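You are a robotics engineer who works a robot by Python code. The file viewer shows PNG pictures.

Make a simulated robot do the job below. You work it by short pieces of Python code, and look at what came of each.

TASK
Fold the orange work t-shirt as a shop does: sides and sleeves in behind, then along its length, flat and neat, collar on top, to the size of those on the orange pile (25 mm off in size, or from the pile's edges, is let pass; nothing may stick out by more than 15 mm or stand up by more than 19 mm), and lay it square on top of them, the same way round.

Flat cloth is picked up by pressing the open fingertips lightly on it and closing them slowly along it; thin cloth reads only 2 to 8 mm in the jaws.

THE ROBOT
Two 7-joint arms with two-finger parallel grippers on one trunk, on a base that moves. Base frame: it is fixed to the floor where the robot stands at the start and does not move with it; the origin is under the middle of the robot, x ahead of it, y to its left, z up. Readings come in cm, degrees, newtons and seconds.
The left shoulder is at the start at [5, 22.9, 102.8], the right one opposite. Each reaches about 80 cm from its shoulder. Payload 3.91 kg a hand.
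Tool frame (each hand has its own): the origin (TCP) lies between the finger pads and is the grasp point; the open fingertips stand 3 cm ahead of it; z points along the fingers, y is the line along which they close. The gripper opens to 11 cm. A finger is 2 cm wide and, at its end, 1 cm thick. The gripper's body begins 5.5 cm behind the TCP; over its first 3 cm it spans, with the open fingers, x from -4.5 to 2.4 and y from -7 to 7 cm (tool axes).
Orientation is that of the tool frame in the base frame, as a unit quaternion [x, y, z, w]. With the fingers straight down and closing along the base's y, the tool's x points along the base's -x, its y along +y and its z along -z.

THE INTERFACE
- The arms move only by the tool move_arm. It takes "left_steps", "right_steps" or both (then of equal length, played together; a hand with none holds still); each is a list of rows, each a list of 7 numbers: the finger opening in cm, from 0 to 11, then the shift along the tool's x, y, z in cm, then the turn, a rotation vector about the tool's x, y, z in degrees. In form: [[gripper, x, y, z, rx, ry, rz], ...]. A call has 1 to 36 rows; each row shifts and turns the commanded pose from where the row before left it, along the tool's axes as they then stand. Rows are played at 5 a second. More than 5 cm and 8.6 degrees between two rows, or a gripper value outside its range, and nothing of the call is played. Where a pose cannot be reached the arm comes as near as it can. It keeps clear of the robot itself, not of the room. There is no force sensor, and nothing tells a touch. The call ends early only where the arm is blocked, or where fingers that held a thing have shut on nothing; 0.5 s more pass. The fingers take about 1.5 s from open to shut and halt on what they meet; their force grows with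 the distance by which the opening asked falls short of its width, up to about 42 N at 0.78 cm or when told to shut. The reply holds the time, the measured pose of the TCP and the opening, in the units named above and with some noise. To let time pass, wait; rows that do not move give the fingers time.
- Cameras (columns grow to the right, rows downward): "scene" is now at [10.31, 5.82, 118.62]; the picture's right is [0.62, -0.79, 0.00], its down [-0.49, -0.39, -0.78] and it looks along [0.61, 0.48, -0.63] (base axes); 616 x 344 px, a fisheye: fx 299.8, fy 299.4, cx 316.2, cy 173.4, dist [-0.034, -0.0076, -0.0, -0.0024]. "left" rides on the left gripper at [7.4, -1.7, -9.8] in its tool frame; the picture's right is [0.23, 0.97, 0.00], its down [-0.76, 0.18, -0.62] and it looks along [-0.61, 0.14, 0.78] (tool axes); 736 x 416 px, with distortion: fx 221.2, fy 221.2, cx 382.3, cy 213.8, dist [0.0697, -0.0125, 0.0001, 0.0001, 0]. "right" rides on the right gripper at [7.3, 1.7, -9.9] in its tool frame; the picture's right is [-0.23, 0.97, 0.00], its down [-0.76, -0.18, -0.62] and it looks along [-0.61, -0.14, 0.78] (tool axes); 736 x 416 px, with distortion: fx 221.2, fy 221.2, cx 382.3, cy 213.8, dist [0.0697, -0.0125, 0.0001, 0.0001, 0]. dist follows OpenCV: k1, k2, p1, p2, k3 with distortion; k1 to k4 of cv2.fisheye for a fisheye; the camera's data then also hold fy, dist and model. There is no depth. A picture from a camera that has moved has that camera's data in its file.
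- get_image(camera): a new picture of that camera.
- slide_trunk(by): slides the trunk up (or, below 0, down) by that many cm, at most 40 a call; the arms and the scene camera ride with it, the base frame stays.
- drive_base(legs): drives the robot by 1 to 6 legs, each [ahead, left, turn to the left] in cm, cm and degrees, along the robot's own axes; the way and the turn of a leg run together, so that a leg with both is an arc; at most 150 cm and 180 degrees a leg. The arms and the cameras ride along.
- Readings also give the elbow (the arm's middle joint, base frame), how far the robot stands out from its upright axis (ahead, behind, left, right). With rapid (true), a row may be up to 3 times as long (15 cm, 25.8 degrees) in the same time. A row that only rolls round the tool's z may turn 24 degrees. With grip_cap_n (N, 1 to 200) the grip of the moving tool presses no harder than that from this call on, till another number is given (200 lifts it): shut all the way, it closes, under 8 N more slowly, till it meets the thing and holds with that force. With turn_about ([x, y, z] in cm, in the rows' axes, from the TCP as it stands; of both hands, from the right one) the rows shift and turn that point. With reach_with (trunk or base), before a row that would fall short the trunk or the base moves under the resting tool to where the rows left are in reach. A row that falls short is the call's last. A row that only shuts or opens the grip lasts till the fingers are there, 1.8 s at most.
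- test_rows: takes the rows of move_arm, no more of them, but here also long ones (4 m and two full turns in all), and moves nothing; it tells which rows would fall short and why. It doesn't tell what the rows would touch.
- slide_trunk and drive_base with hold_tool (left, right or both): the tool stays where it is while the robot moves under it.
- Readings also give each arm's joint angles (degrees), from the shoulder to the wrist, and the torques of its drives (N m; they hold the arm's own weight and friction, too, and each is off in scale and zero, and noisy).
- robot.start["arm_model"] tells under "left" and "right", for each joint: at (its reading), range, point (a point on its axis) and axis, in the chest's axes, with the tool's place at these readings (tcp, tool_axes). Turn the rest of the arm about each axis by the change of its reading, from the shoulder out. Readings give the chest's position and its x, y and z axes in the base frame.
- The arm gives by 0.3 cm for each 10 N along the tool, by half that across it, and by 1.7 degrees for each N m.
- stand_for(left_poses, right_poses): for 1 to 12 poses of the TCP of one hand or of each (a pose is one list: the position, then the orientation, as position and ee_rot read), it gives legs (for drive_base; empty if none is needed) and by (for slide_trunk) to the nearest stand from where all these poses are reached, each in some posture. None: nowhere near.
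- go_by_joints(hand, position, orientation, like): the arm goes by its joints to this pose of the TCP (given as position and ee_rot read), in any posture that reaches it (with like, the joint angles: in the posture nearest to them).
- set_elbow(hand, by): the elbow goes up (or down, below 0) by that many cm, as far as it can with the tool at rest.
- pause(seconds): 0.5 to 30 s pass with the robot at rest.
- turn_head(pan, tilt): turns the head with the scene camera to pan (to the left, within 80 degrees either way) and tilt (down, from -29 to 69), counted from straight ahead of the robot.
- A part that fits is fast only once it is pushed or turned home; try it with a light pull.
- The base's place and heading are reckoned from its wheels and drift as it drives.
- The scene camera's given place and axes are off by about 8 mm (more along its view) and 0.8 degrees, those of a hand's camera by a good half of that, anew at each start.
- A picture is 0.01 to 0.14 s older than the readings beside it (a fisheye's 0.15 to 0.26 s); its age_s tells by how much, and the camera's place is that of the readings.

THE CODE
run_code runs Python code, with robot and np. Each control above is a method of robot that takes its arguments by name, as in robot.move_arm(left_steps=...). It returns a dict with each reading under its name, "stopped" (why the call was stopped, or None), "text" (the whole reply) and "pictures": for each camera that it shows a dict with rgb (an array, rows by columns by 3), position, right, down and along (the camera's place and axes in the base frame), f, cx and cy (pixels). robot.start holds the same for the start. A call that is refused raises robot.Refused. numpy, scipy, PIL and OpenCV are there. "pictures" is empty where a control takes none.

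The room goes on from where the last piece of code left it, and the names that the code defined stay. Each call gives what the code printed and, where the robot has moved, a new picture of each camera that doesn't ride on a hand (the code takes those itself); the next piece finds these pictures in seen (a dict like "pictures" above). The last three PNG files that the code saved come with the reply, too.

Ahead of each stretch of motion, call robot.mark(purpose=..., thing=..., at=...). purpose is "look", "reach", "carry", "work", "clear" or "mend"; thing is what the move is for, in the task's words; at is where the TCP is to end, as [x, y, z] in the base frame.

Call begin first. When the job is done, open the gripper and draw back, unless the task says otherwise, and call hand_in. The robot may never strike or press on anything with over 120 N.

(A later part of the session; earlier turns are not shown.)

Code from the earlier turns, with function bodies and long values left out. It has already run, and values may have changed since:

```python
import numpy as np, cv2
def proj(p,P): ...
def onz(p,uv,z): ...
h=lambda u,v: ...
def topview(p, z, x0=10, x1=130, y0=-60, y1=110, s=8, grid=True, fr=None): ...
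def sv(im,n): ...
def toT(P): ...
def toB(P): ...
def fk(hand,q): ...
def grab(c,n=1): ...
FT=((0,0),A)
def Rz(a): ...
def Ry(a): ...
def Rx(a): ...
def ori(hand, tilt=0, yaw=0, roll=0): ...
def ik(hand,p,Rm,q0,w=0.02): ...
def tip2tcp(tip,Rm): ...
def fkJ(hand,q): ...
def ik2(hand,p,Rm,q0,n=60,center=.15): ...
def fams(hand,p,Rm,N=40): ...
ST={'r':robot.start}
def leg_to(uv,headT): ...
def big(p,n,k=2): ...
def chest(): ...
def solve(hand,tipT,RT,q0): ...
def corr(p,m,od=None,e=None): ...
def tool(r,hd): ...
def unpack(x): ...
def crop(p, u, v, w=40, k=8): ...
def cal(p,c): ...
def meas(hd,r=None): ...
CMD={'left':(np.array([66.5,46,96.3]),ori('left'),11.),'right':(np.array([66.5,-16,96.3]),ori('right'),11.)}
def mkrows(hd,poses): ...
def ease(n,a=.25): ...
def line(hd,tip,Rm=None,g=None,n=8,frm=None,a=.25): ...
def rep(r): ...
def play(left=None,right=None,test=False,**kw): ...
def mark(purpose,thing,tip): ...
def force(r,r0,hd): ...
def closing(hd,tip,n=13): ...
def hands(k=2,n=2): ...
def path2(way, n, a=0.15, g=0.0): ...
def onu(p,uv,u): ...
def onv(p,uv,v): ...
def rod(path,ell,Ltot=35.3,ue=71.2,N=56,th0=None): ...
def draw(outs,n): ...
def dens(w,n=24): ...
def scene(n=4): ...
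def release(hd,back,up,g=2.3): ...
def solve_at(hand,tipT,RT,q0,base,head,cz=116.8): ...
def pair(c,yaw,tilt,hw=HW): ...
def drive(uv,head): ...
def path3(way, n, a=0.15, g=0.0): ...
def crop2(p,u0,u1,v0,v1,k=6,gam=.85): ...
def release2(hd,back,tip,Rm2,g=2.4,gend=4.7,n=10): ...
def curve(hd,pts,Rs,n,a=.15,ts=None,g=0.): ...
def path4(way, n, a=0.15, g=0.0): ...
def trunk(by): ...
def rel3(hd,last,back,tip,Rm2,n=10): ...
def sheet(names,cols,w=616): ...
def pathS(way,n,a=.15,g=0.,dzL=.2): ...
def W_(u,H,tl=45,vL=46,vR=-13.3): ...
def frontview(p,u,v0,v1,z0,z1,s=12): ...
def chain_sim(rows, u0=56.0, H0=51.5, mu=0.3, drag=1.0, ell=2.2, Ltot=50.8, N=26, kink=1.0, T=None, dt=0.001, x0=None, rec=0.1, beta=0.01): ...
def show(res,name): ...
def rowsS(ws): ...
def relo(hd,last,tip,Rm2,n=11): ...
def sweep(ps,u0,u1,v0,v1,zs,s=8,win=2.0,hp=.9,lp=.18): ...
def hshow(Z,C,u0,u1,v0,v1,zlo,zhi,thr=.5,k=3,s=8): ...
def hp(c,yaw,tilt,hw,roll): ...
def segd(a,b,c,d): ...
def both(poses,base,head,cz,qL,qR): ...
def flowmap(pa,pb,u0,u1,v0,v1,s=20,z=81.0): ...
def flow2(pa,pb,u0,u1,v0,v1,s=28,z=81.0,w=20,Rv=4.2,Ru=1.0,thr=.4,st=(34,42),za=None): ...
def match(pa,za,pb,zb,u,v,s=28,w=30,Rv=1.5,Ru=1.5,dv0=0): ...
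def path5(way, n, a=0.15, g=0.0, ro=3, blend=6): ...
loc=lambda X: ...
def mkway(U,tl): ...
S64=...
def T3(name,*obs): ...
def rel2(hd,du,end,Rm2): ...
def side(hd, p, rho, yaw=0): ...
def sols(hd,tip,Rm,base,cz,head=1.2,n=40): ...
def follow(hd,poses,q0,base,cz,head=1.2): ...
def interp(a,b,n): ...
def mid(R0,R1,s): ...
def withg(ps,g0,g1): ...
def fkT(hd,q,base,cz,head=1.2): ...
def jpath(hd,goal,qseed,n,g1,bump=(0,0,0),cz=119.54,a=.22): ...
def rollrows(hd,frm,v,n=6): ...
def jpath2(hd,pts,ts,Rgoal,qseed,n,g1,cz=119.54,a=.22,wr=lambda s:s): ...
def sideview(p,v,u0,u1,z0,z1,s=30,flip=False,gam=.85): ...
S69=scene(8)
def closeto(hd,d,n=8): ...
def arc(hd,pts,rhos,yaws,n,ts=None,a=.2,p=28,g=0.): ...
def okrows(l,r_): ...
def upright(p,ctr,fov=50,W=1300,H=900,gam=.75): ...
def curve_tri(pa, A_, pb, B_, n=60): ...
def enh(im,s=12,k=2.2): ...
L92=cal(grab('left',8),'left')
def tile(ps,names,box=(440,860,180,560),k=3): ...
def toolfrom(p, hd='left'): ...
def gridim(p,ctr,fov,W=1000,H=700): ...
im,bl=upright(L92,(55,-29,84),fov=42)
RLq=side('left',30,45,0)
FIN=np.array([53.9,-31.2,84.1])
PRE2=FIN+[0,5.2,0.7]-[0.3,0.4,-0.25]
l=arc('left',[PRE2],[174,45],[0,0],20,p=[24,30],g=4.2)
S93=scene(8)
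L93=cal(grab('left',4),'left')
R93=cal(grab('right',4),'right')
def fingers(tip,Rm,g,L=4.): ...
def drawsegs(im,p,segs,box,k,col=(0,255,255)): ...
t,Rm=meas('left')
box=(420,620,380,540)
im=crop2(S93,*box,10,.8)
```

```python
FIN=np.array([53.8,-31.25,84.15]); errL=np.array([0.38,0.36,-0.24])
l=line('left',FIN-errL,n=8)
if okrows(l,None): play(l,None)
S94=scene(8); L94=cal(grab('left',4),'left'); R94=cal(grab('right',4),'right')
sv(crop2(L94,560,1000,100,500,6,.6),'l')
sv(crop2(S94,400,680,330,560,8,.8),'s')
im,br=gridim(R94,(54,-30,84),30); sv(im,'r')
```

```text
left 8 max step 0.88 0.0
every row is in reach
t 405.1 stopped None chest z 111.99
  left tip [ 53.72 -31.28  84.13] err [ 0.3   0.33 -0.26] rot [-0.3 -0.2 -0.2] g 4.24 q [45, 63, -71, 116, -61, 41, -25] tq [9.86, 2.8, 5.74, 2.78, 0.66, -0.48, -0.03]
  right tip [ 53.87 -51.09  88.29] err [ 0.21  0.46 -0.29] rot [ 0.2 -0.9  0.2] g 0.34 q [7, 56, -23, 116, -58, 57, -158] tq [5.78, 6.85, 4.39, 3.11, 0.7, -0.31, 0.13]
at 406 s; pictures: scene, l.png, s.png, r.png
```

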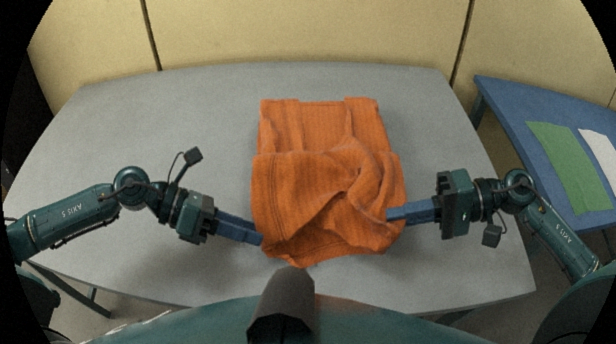

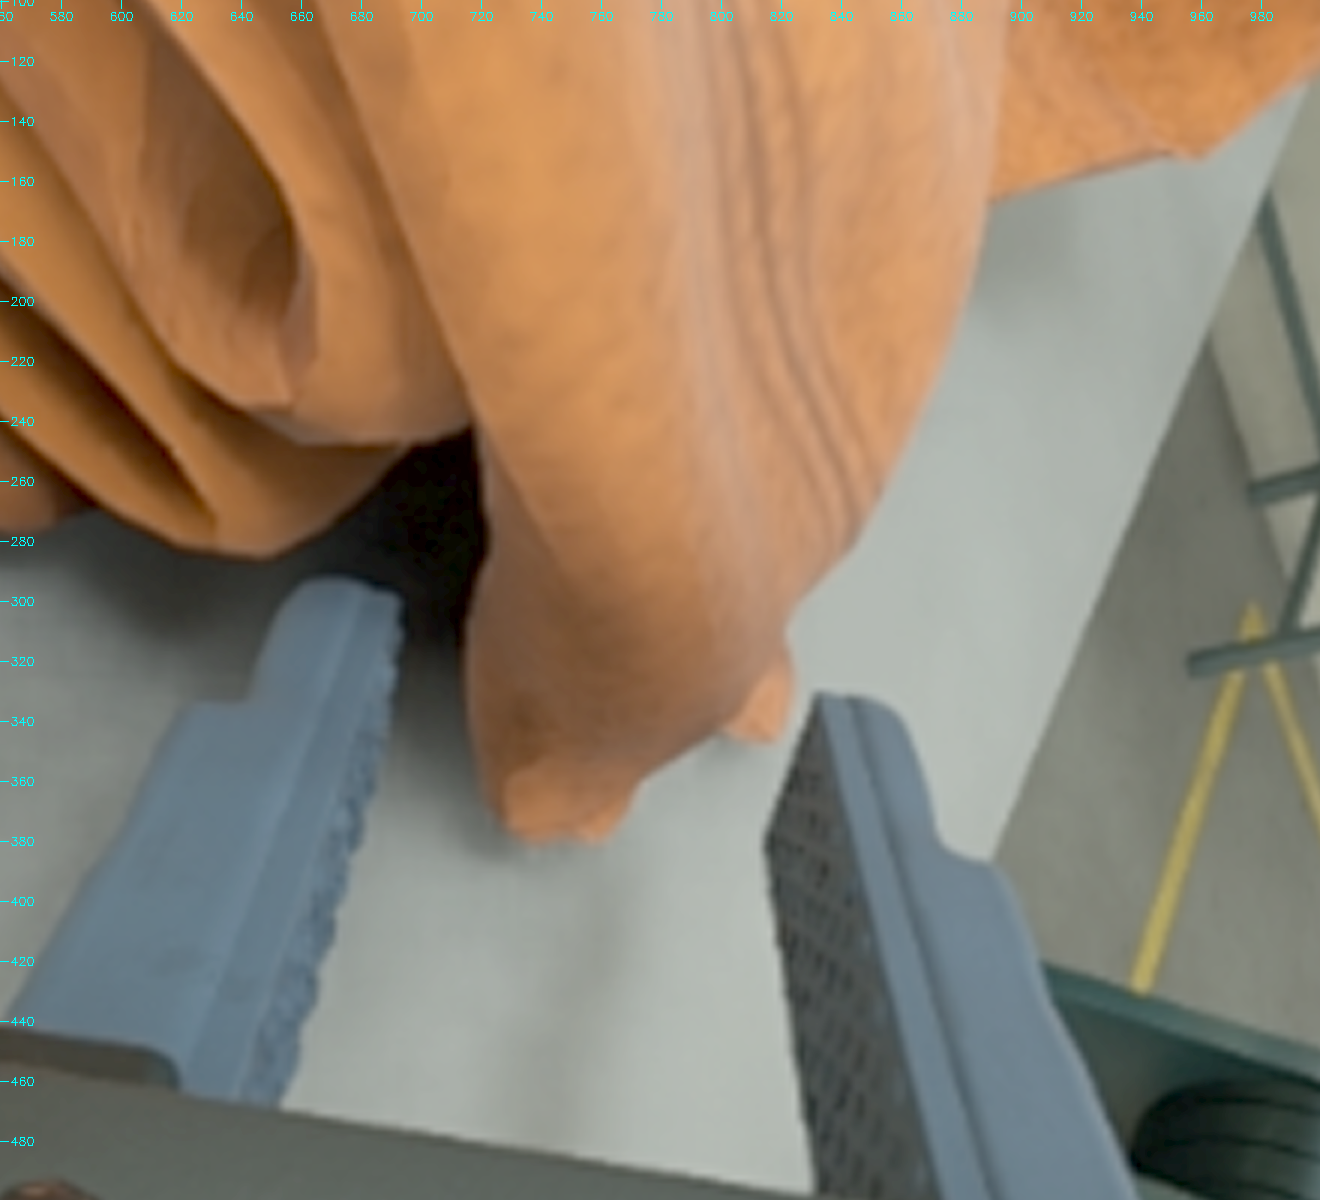

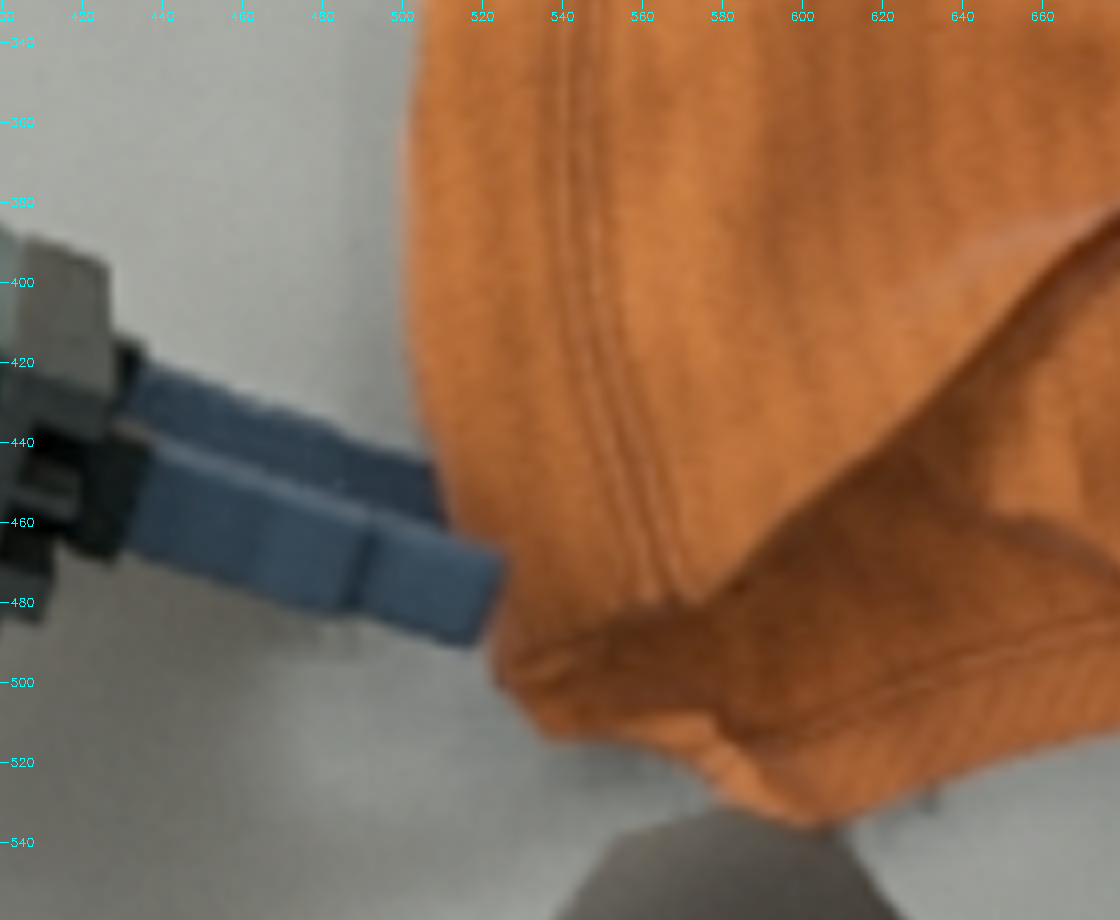

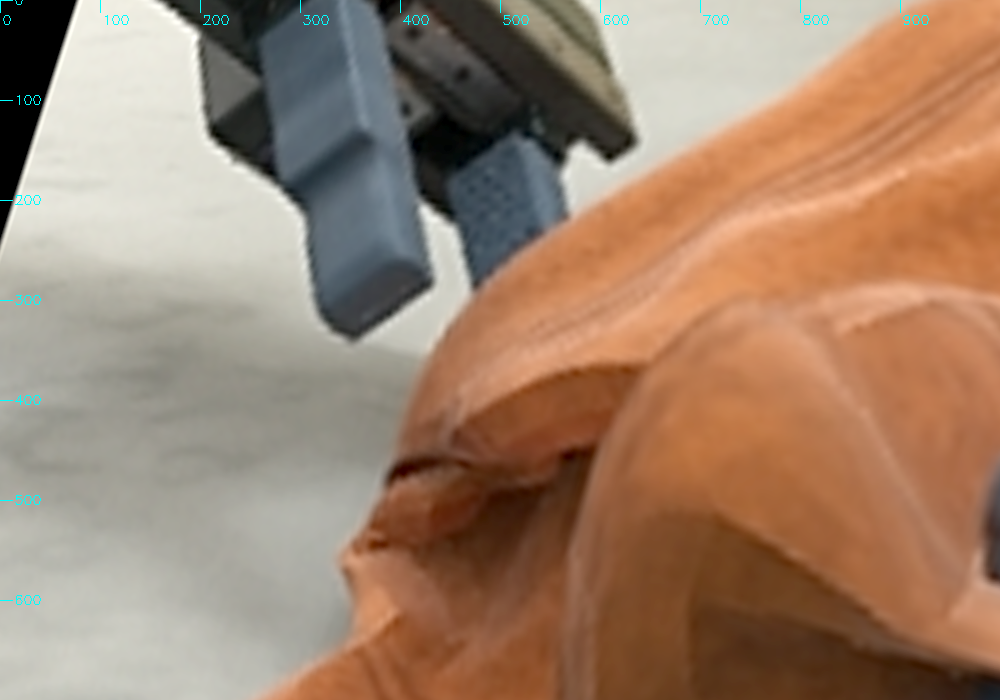

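```python
a=S93['rgb'].astype(np.float32); b=S94['rgb'].astype(np.float32)
an=np.dstack([a[...,0],b[...,0],b[...,0]]).astype(np.uint8)
sv(cv2.resize(an,None,fx=2.4,fy=2.4,interpolation=cv2.INTER_CUBIC),'a')
sv(np.hstack([crop2(S93,440,860,180,560,3.4,1.),crop2(S94,440,860,180,560,3.4,1.)]),'b')
big(L94,'l',2)
print(ST['r']['text'][:1500])
```

```text
time_s: 405.1
left_position: [60.47, -7.2, 85.62]
left_ee_rot: [0.846, -0.18, 0.275, 0.42]
left_gripper_width: 4.24
left_joint angles: [45.4, 62.6, -71.0, 116.2, -61.2, 41.1, -25.1]
left_joint torques: [9.86, 2.8, 5.74, 2.78, 0.66, -0.48, -0.03]
left_elbow: [28.19, 21.31, 101.29]
right_position: [69.79, -30.71, 89.16]
right_ee_rot: [-0.099, 0.797, 0.578, -0.146]
right_gripper_width: 0.34
right_joint angles: [6.9, 56.1, -23.3, 115.9, -58.5, 57.1, -158.0]
right_joint torques: [5.78, 6.85, 4.39, 3.11, 0.7, -0.31, 0.13]
right_elbow: [58.59, -71.91, 94.39]
left joints allow a turn about the tool's z of: [150.0, -260.0]
trunk travel left (down, up): [-34.1, 16.2]
robot x, y, heading: [31.56, -30.96, 22.5]
stands out: [45.0, 30.0, 56.0, 56.0]
chest position: [31.75, -30.91, 111.99]
chest axes: [[0.9226, 0.3857, -0.0001], [-0.3857, 0.9226, 0.0], [0.0, 0.0001, 1.0]]
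head pan, tilt: [0.0, 48.0]
at 406 s; pictures: a.png, b.png, l.png
```

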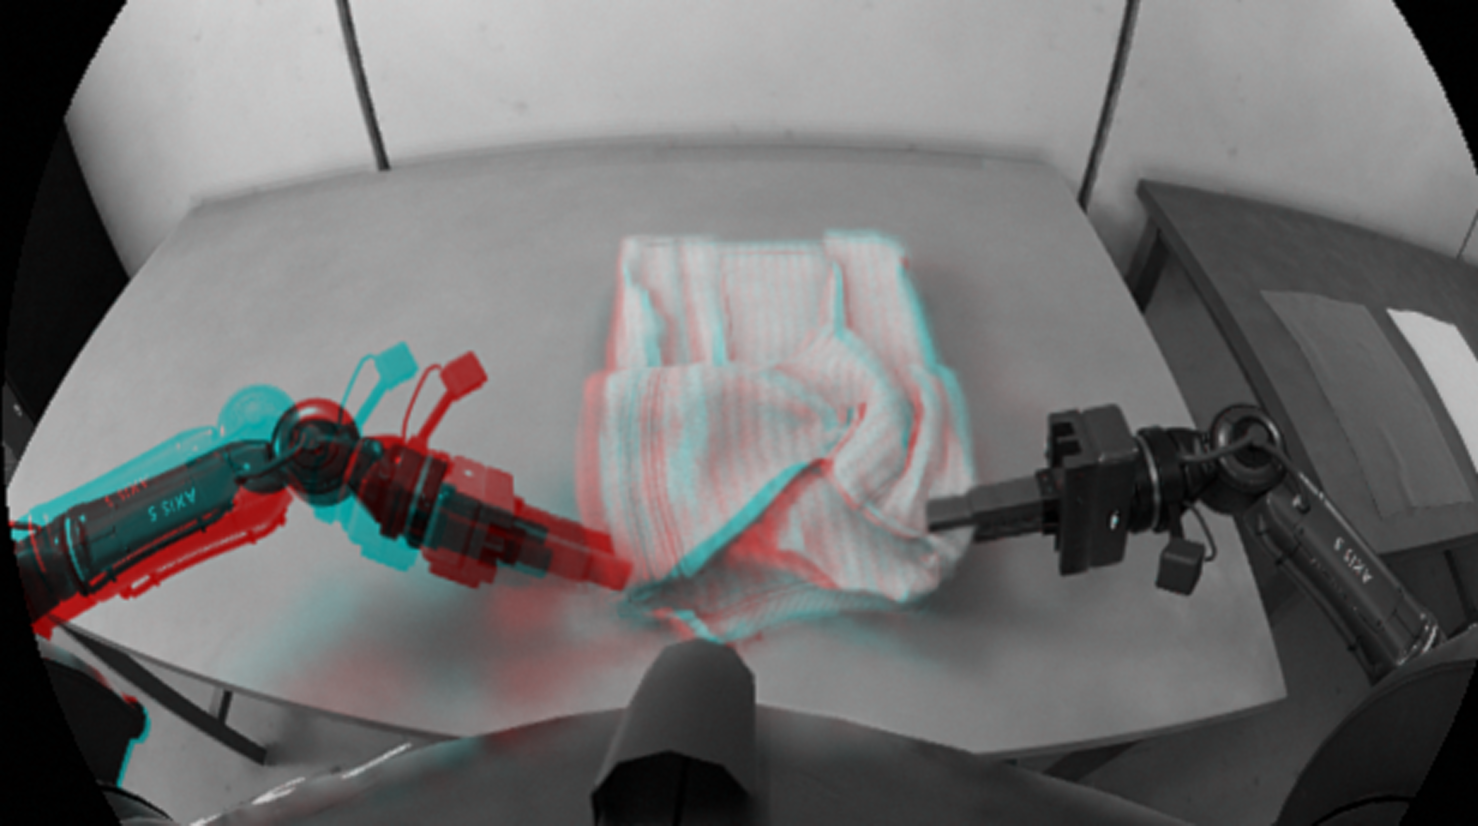

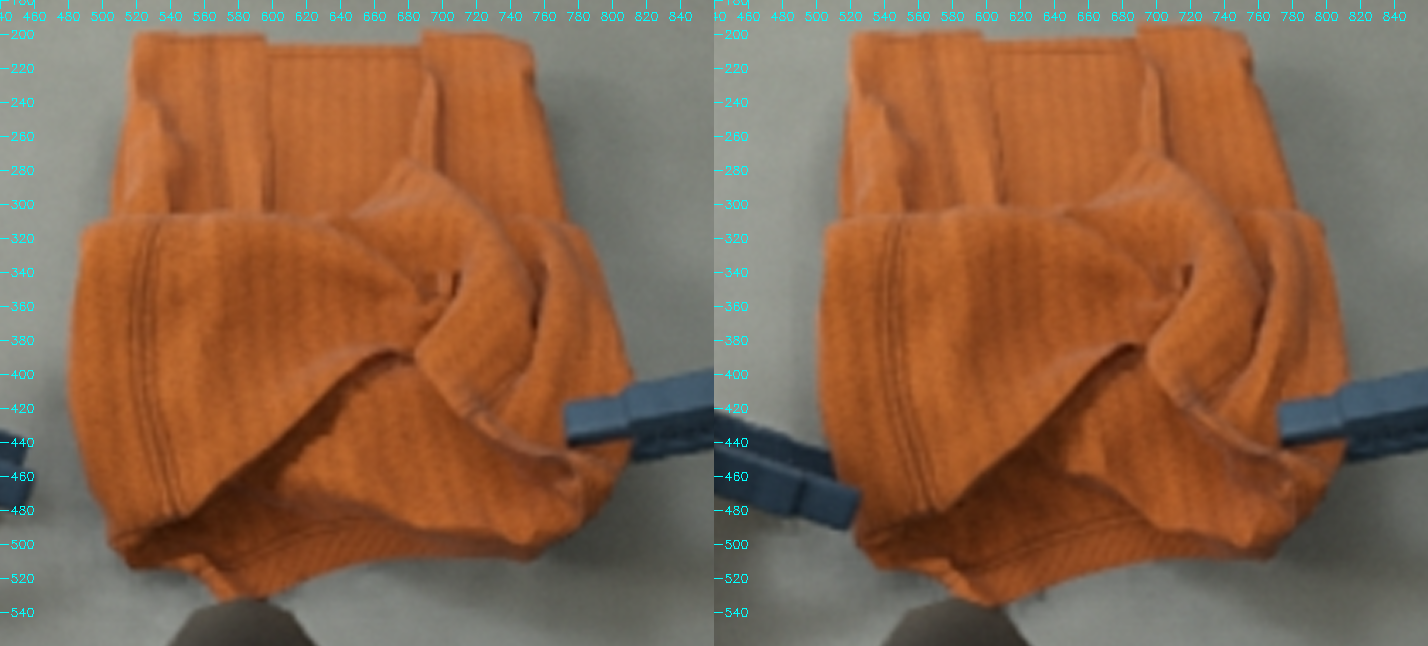

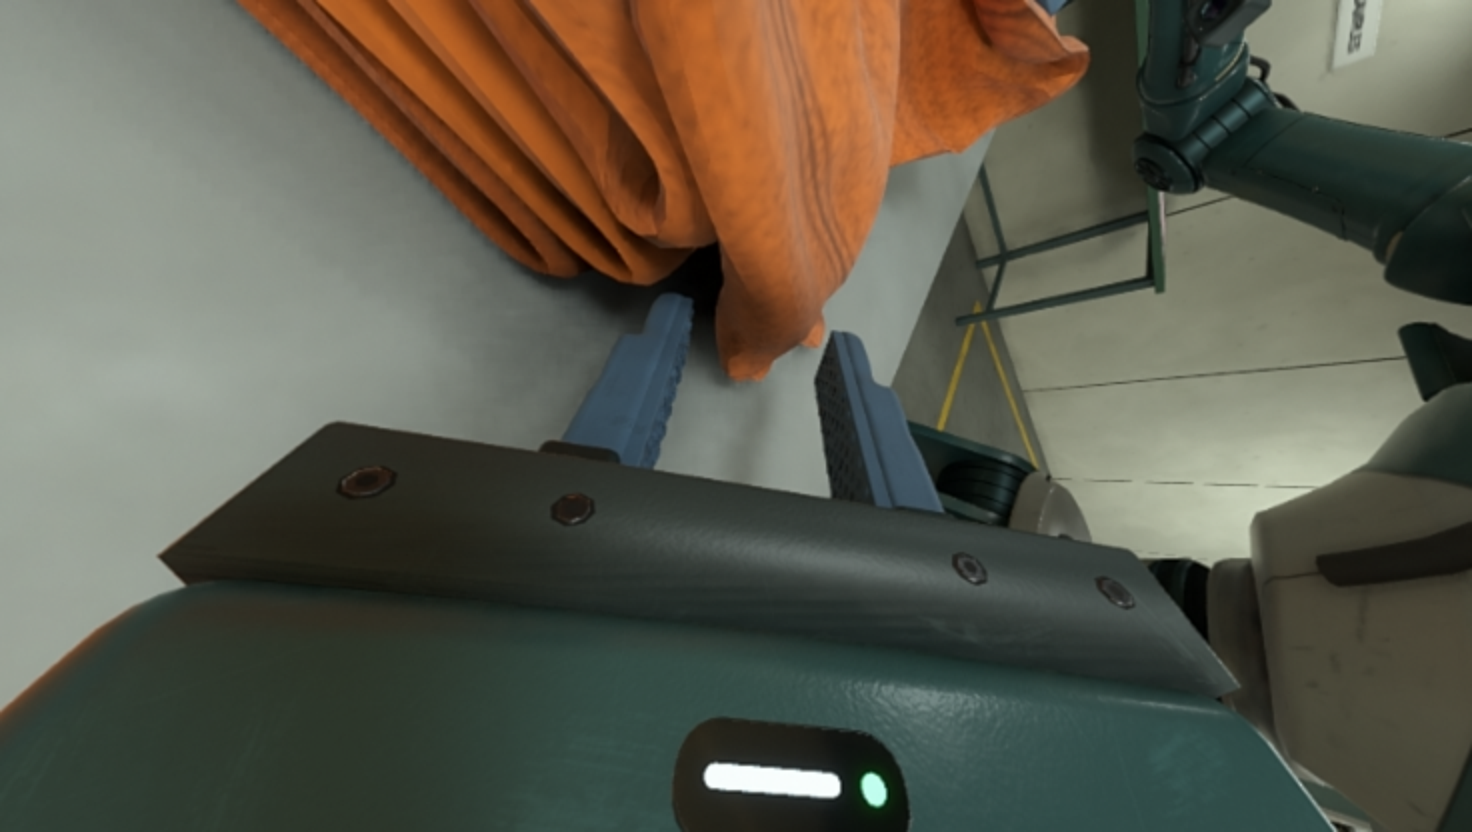

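```python
errL=np.array([0.3,0.33,-0.26])
t0=CMD['left'][0]
FIN=np.array([53.68,-32.9,84.22])
mark('reach','orange work t-shirt',FIN)
l=[(t0+[-0.08,0.3,0.08],RLq,3.4)]
l+=line('left',FIN-errL,n=5,frm=l[-1])
if okrows(l,None): play(l,None)
S95=scene(8); L95=cal(grab('left',4),'left'); R95=cal(grab('right',4),'right')
sv(crop2(L95,560,1000,100,500,6,.6),'l')
sv(crop2(S95,400,680,330,560,8,.8),'s')
a=S94['rgb']; b=S95['rgb']; sv(cv2.resize(np.dstack([a[...,0],b[...,0],b[...,0]])[80:290,180:460],None,fx=4,fy=4,interpolation=cv2.INTER_CUBIC),'d')
```

```text
left 6 max step 0.51 0.0
every row is in reach
t 407.1 stopped None chest z 111.99
  left tip [ 53.66 -32.97  84.24] err [ 0.28  0.26 -0.24] rot [-0.3 -0.2 -0.2] g 3.44 q [46, 60, -72, 117, -64, 40, -21] tq [9.76, 2.9, 5.38, 2.65, 0.51, -0.44, 0.01]
  right tip [ 53.87 -51.09  88.3 ] err [ 0.21  0.46 -0.28] rot [ 0.2 -0.9  0.2] g 0.34 q [7, 56, -23, 116, -58, 57, -158] tq [5.73, 6.51, 4.21, 2.91, 0.73, -0.32, 0.12]
at 407 s; pictures: scene, l.png, s.png, d.png
```

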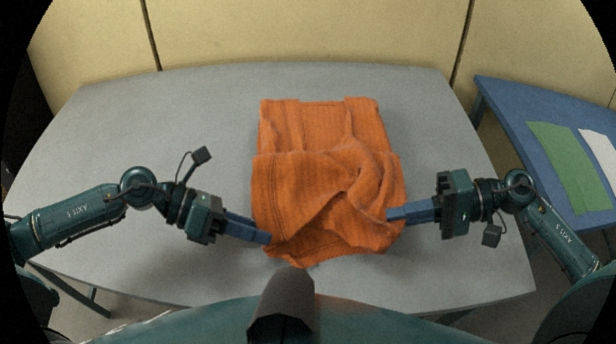

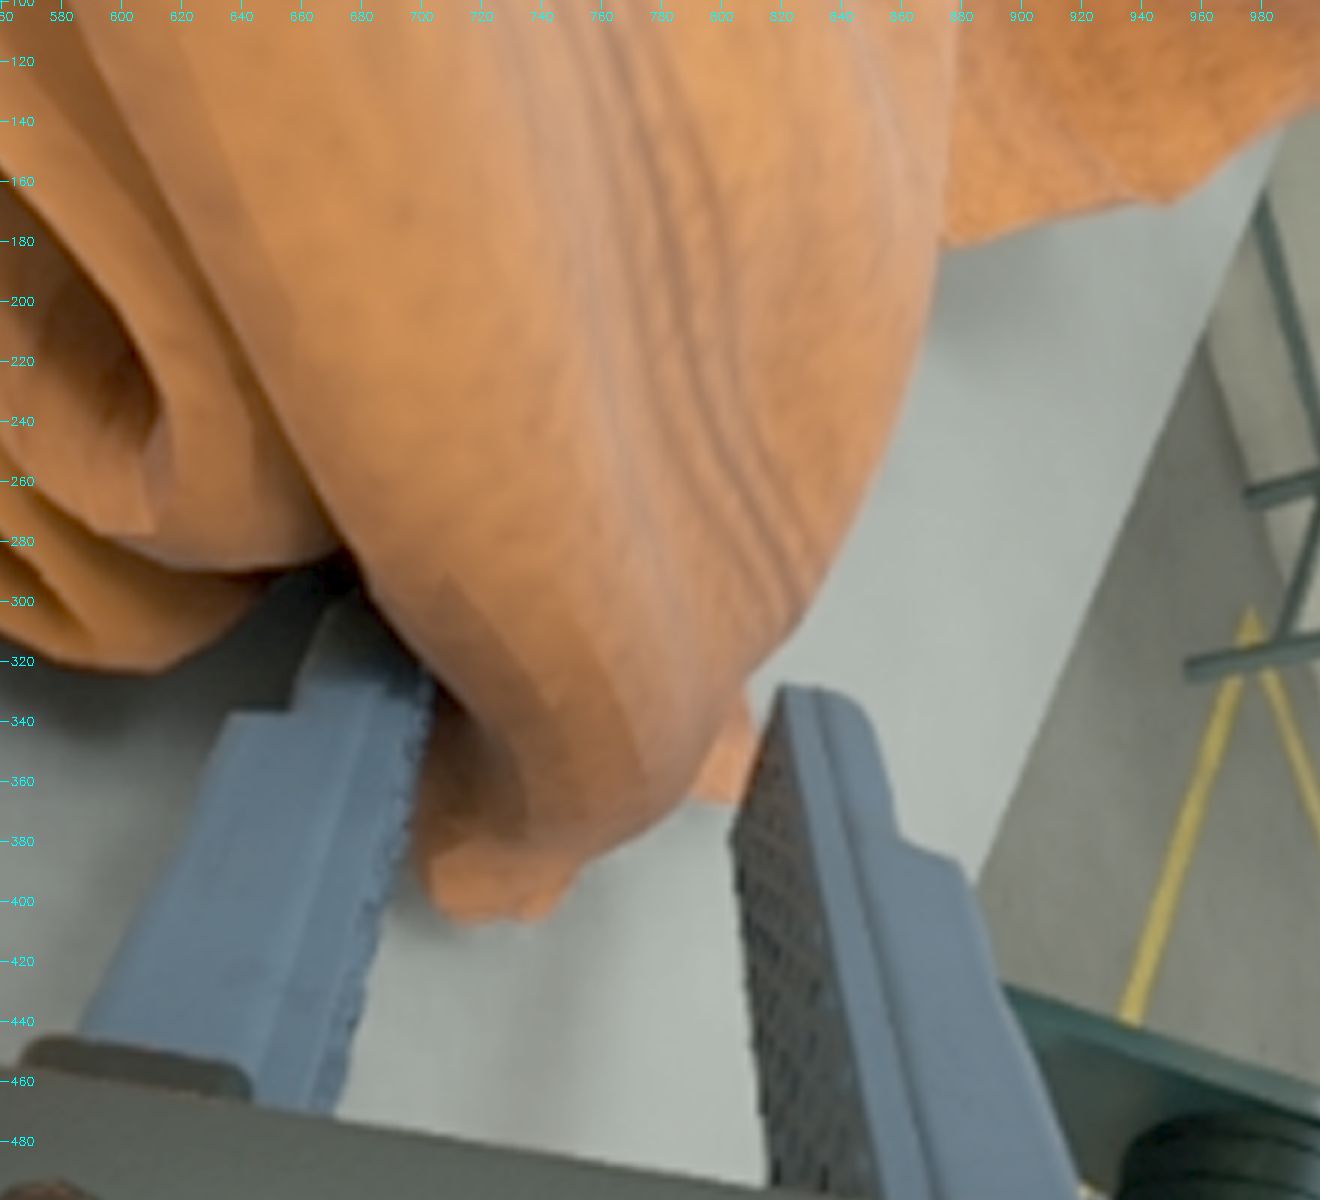

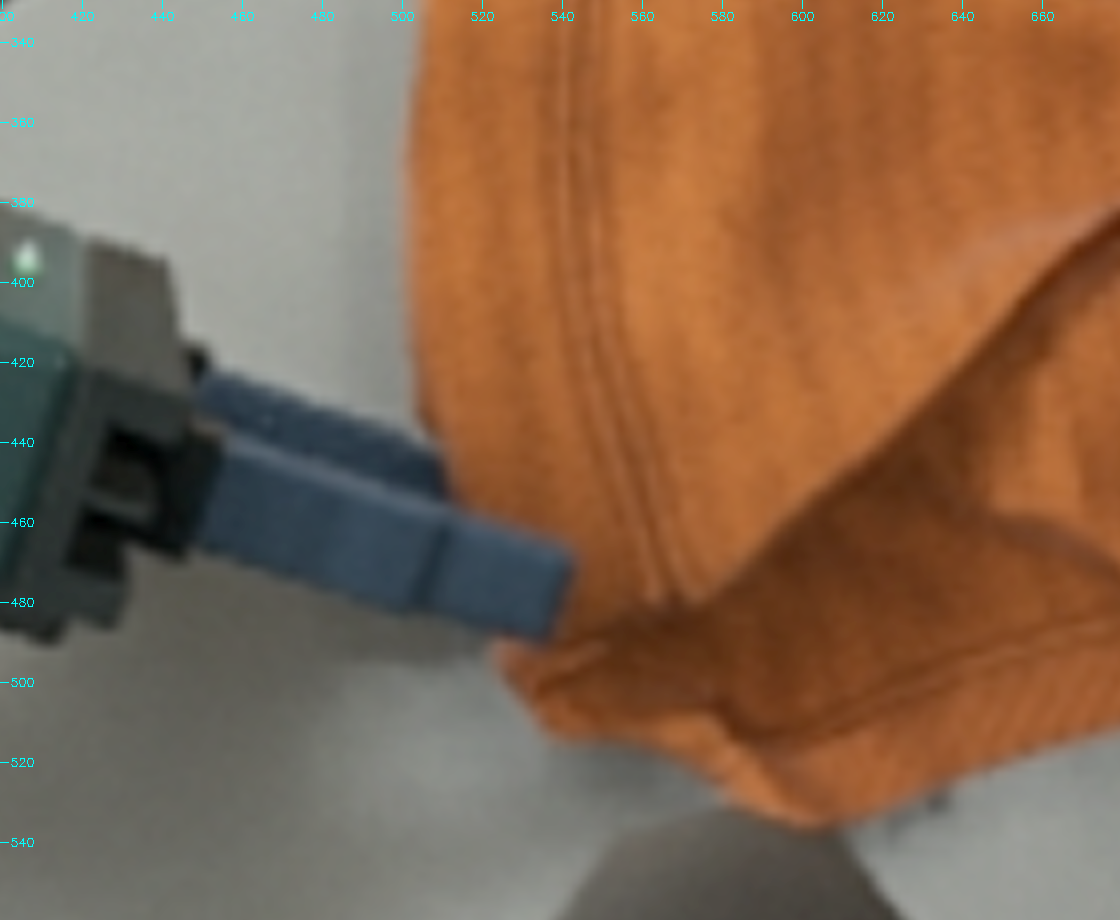

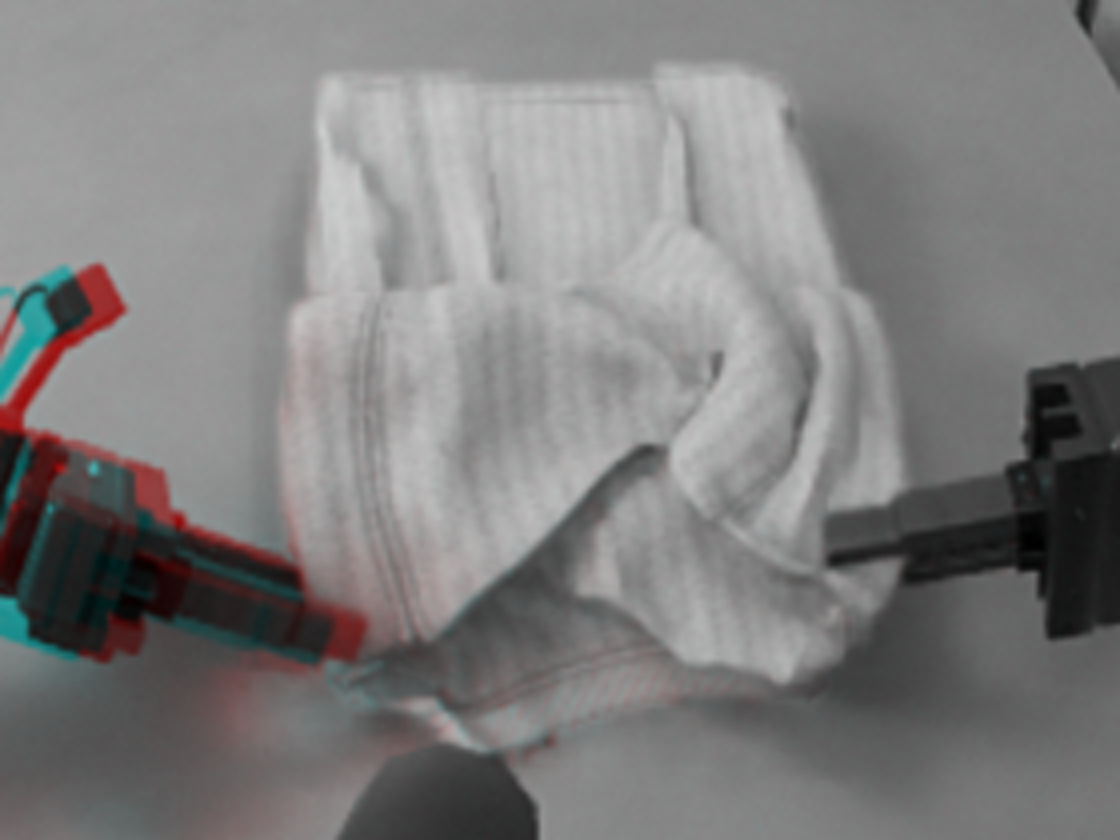

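```python
t0=CMD['left'][0]; yu=np.array([-.707,-.354,.612])
l=[(t0-yu*0.3,RLq,2.2),(t0-yu*0.6,RLq,1.0),(t0-yu*0.8,RLq,0.),(t0-yu*0.8,RLq,0.)]
play(l,None)
S96=scene(8); L96=cal(grab('left',4),'left'); R96=cal(grab('right',4),'right')
sv(crop2(L96,560,1000,100,500,6,.6),'l')
sv(crop2(S96,400,680,330,560,8,.8),'s')
im,br=gridim(R96,(54,-33,84),32); sv(im,'r')
```

```text
t 408.4 stopped None chest z 111.99
  left tip [ 54.22 -32.61  83.74] err [ 0.27  0.34 -0.25] rot [-0.3 -0.2 -0.2] g 0.36 q [46, 60, -72, 115, -63, 40, -23] tq [8.89, 2.59, 5.34, 2.49, 0.55, -0.42, -0.04]
  right tip [ 53.87 -51.09  88.29] err [ 0.21  0.46 -0.29] rot [ 0.2 -0.9  0.2] g 0.34 q [7, 56, -23, 116, -58, 57, -158] tq [5.85, 6.43, 4.38, 3.19, 0.73, -0.35, 0.1]
at 408 s; pictures: scene, l.png, s.png, r.png
```

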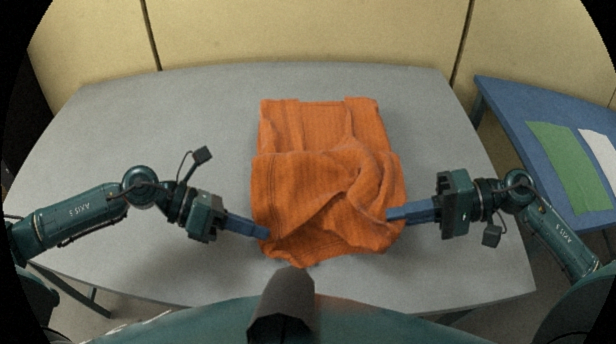

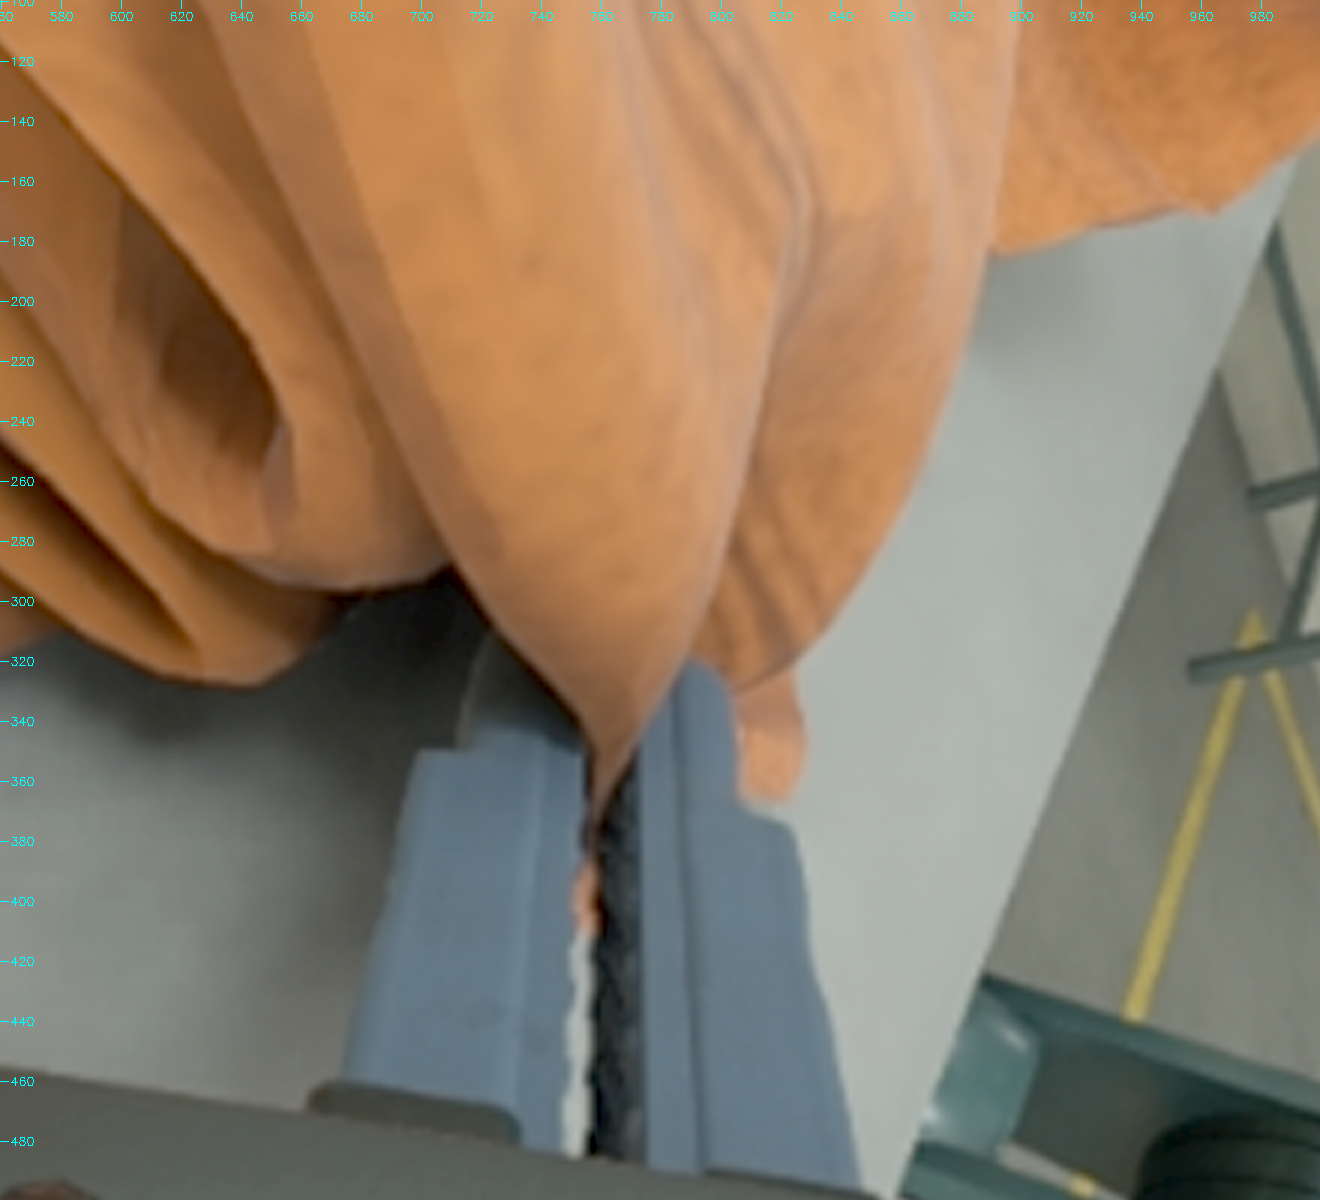

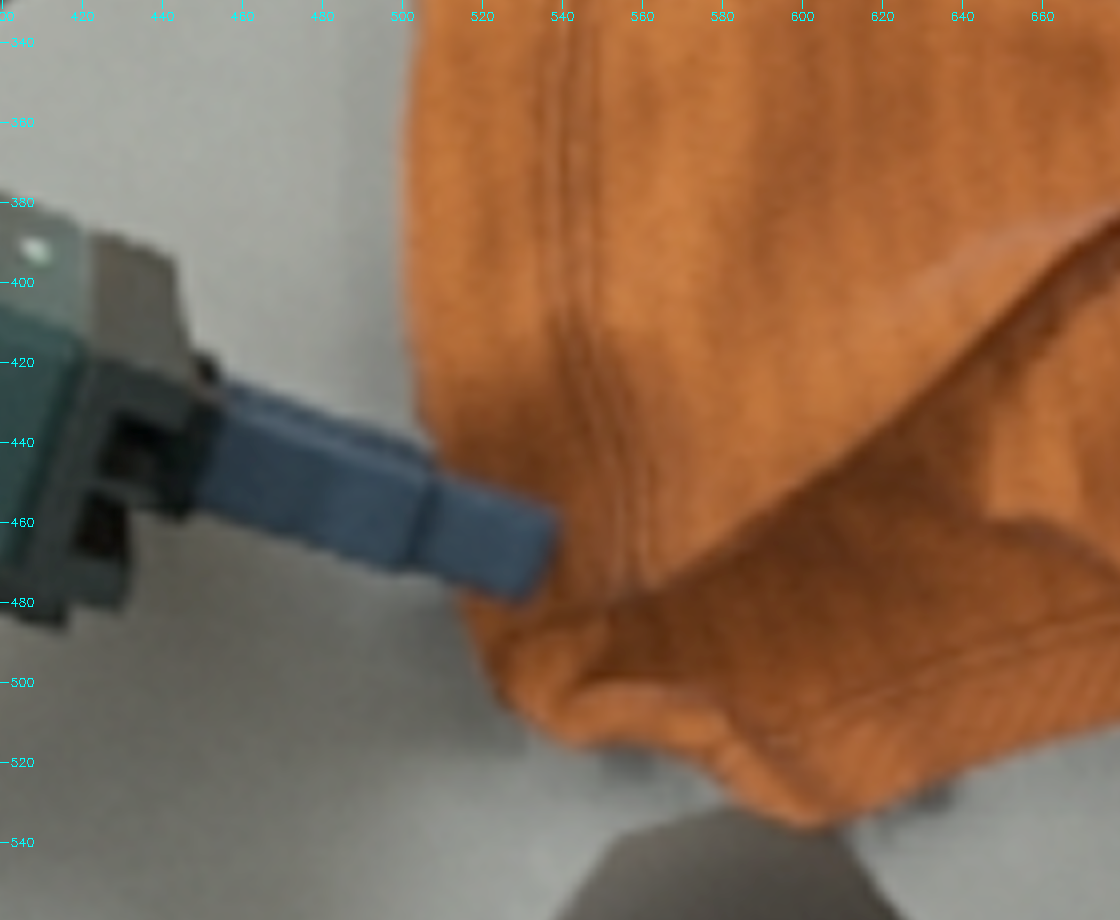

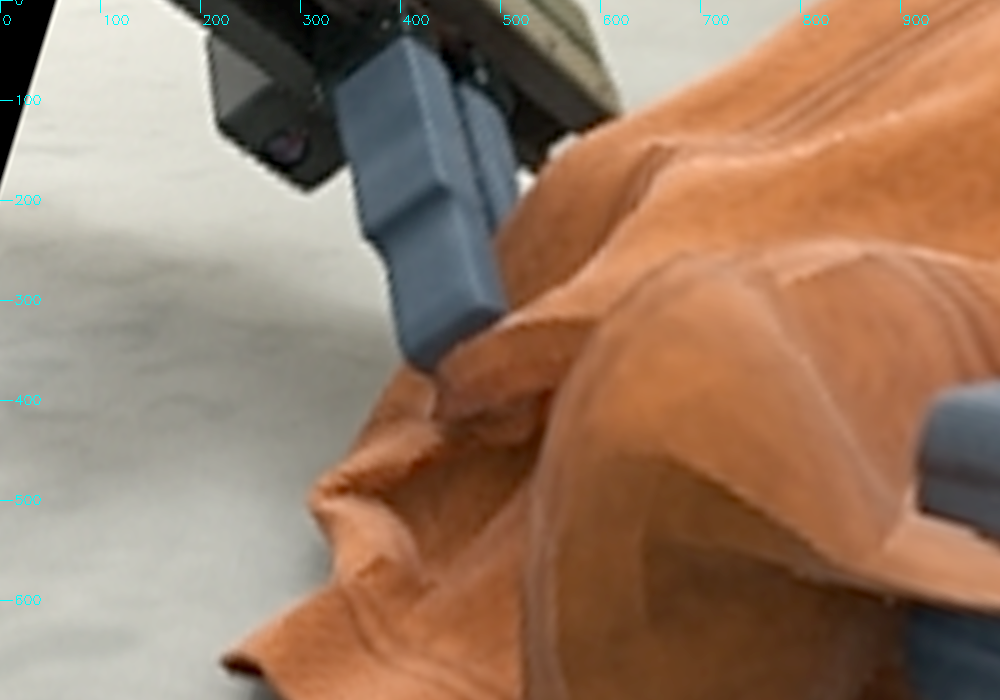

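```python
A93=topview(S93,85.,55,95,-60,-22,s=12,grid=False,fr=FT); A94=topview(S94,85.,55,95,-60,-22,s=12,grid=False,fr=FT)
g0=A93[...,0].astype(np.float32); g1=A94[...,0].astype(np.float32)
m=np.zeros(g0.shape,np.uint8); m[int(3*12):int(23*12),:]=255
W=np.eye(2,3,dtype=np.float32); W[0,2]=8
cc,W=cv2.findTransformECC(g0,g1,W,cv2.MOTION_EUCLIDEAN,(3,200,1e-6),m,5); print(cc,W,np.degrees(np.arcsin(W[1,0])))
def moved(u,v):
    x=(-22-v)*12; y=(95-u)*12; q=W@[x,y,1]; return np.array([95-q[1]/12,-22-q[0]/12])
for p in [(56.5,-27.4),(56.5,-54),(89.5,-26.8),(89.5,-54),(73,-40.6),(92,-40.5)]: print(p,moved(*p).round(2))
# check with the pile's near left corner seen by the left camera
print(onz(L93,h(700,237),82.6).round(1) , toT(onz(L93,h(700,237),82.6)[0]).round(1), toT(onz(L94,h(645,286),82.6)[0]).round(1), toT(onz(L95,h(612,324),82.6)[0]).round(1))
```

```text
0.9905667276394728 [[ 1.    0.05 -0.48]
 [-0.05  1.    3.77]] -2.992157
(56.5, -27.4) [ 56.52 -29.36]
(56.5, -54) [ 57.91 -55.93]
(89.5, -26.8) [ 89.44 -27.04]
(89.5, -54) [ 90.86 -54.2 ]
(73, -40.6) [ 73.69 -41.68]
(92, -40.5) [ 92.66 -40.59]
[[63.4 -6.2 82.6]] [ 56.8 -28.8  82.6] [ 56.9 -30.4  82.6] [ 56.7 -30.4  82.6]
at 408 s; pictures: none, as the robot has not moved
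```

```python
errL=np.array([0.3,0.35,-0.25]); errR=np.array([0.2,0.45,-0.28])
l=arc('left',[np.array([53.4,-32.0,86.5])-errL,np.array([54.2,-31.2,90.6])-errL],[45,22,-14],[0,0,0],11,p=[30,29,26],g=0.)
r_=arc('right',[np.array([55.2,-53.3,90.2])-errR],[172,166],[0,0],11,p=[17,22],g=0.)
mark('work','orange work t-shirt',[54.2,-31.2,90.6])
if okrows(l,r_): play(l,r_)
S97=scene(8); L97,R97=hands(2,4)
sv(crop2(S97,400,900,170,580,5),'s')
```

```text
left 11 max step 1.01 8.84
right 11 max step 0.37 0.89
at 408 s; pictures: l.png, r.png, s.png
```

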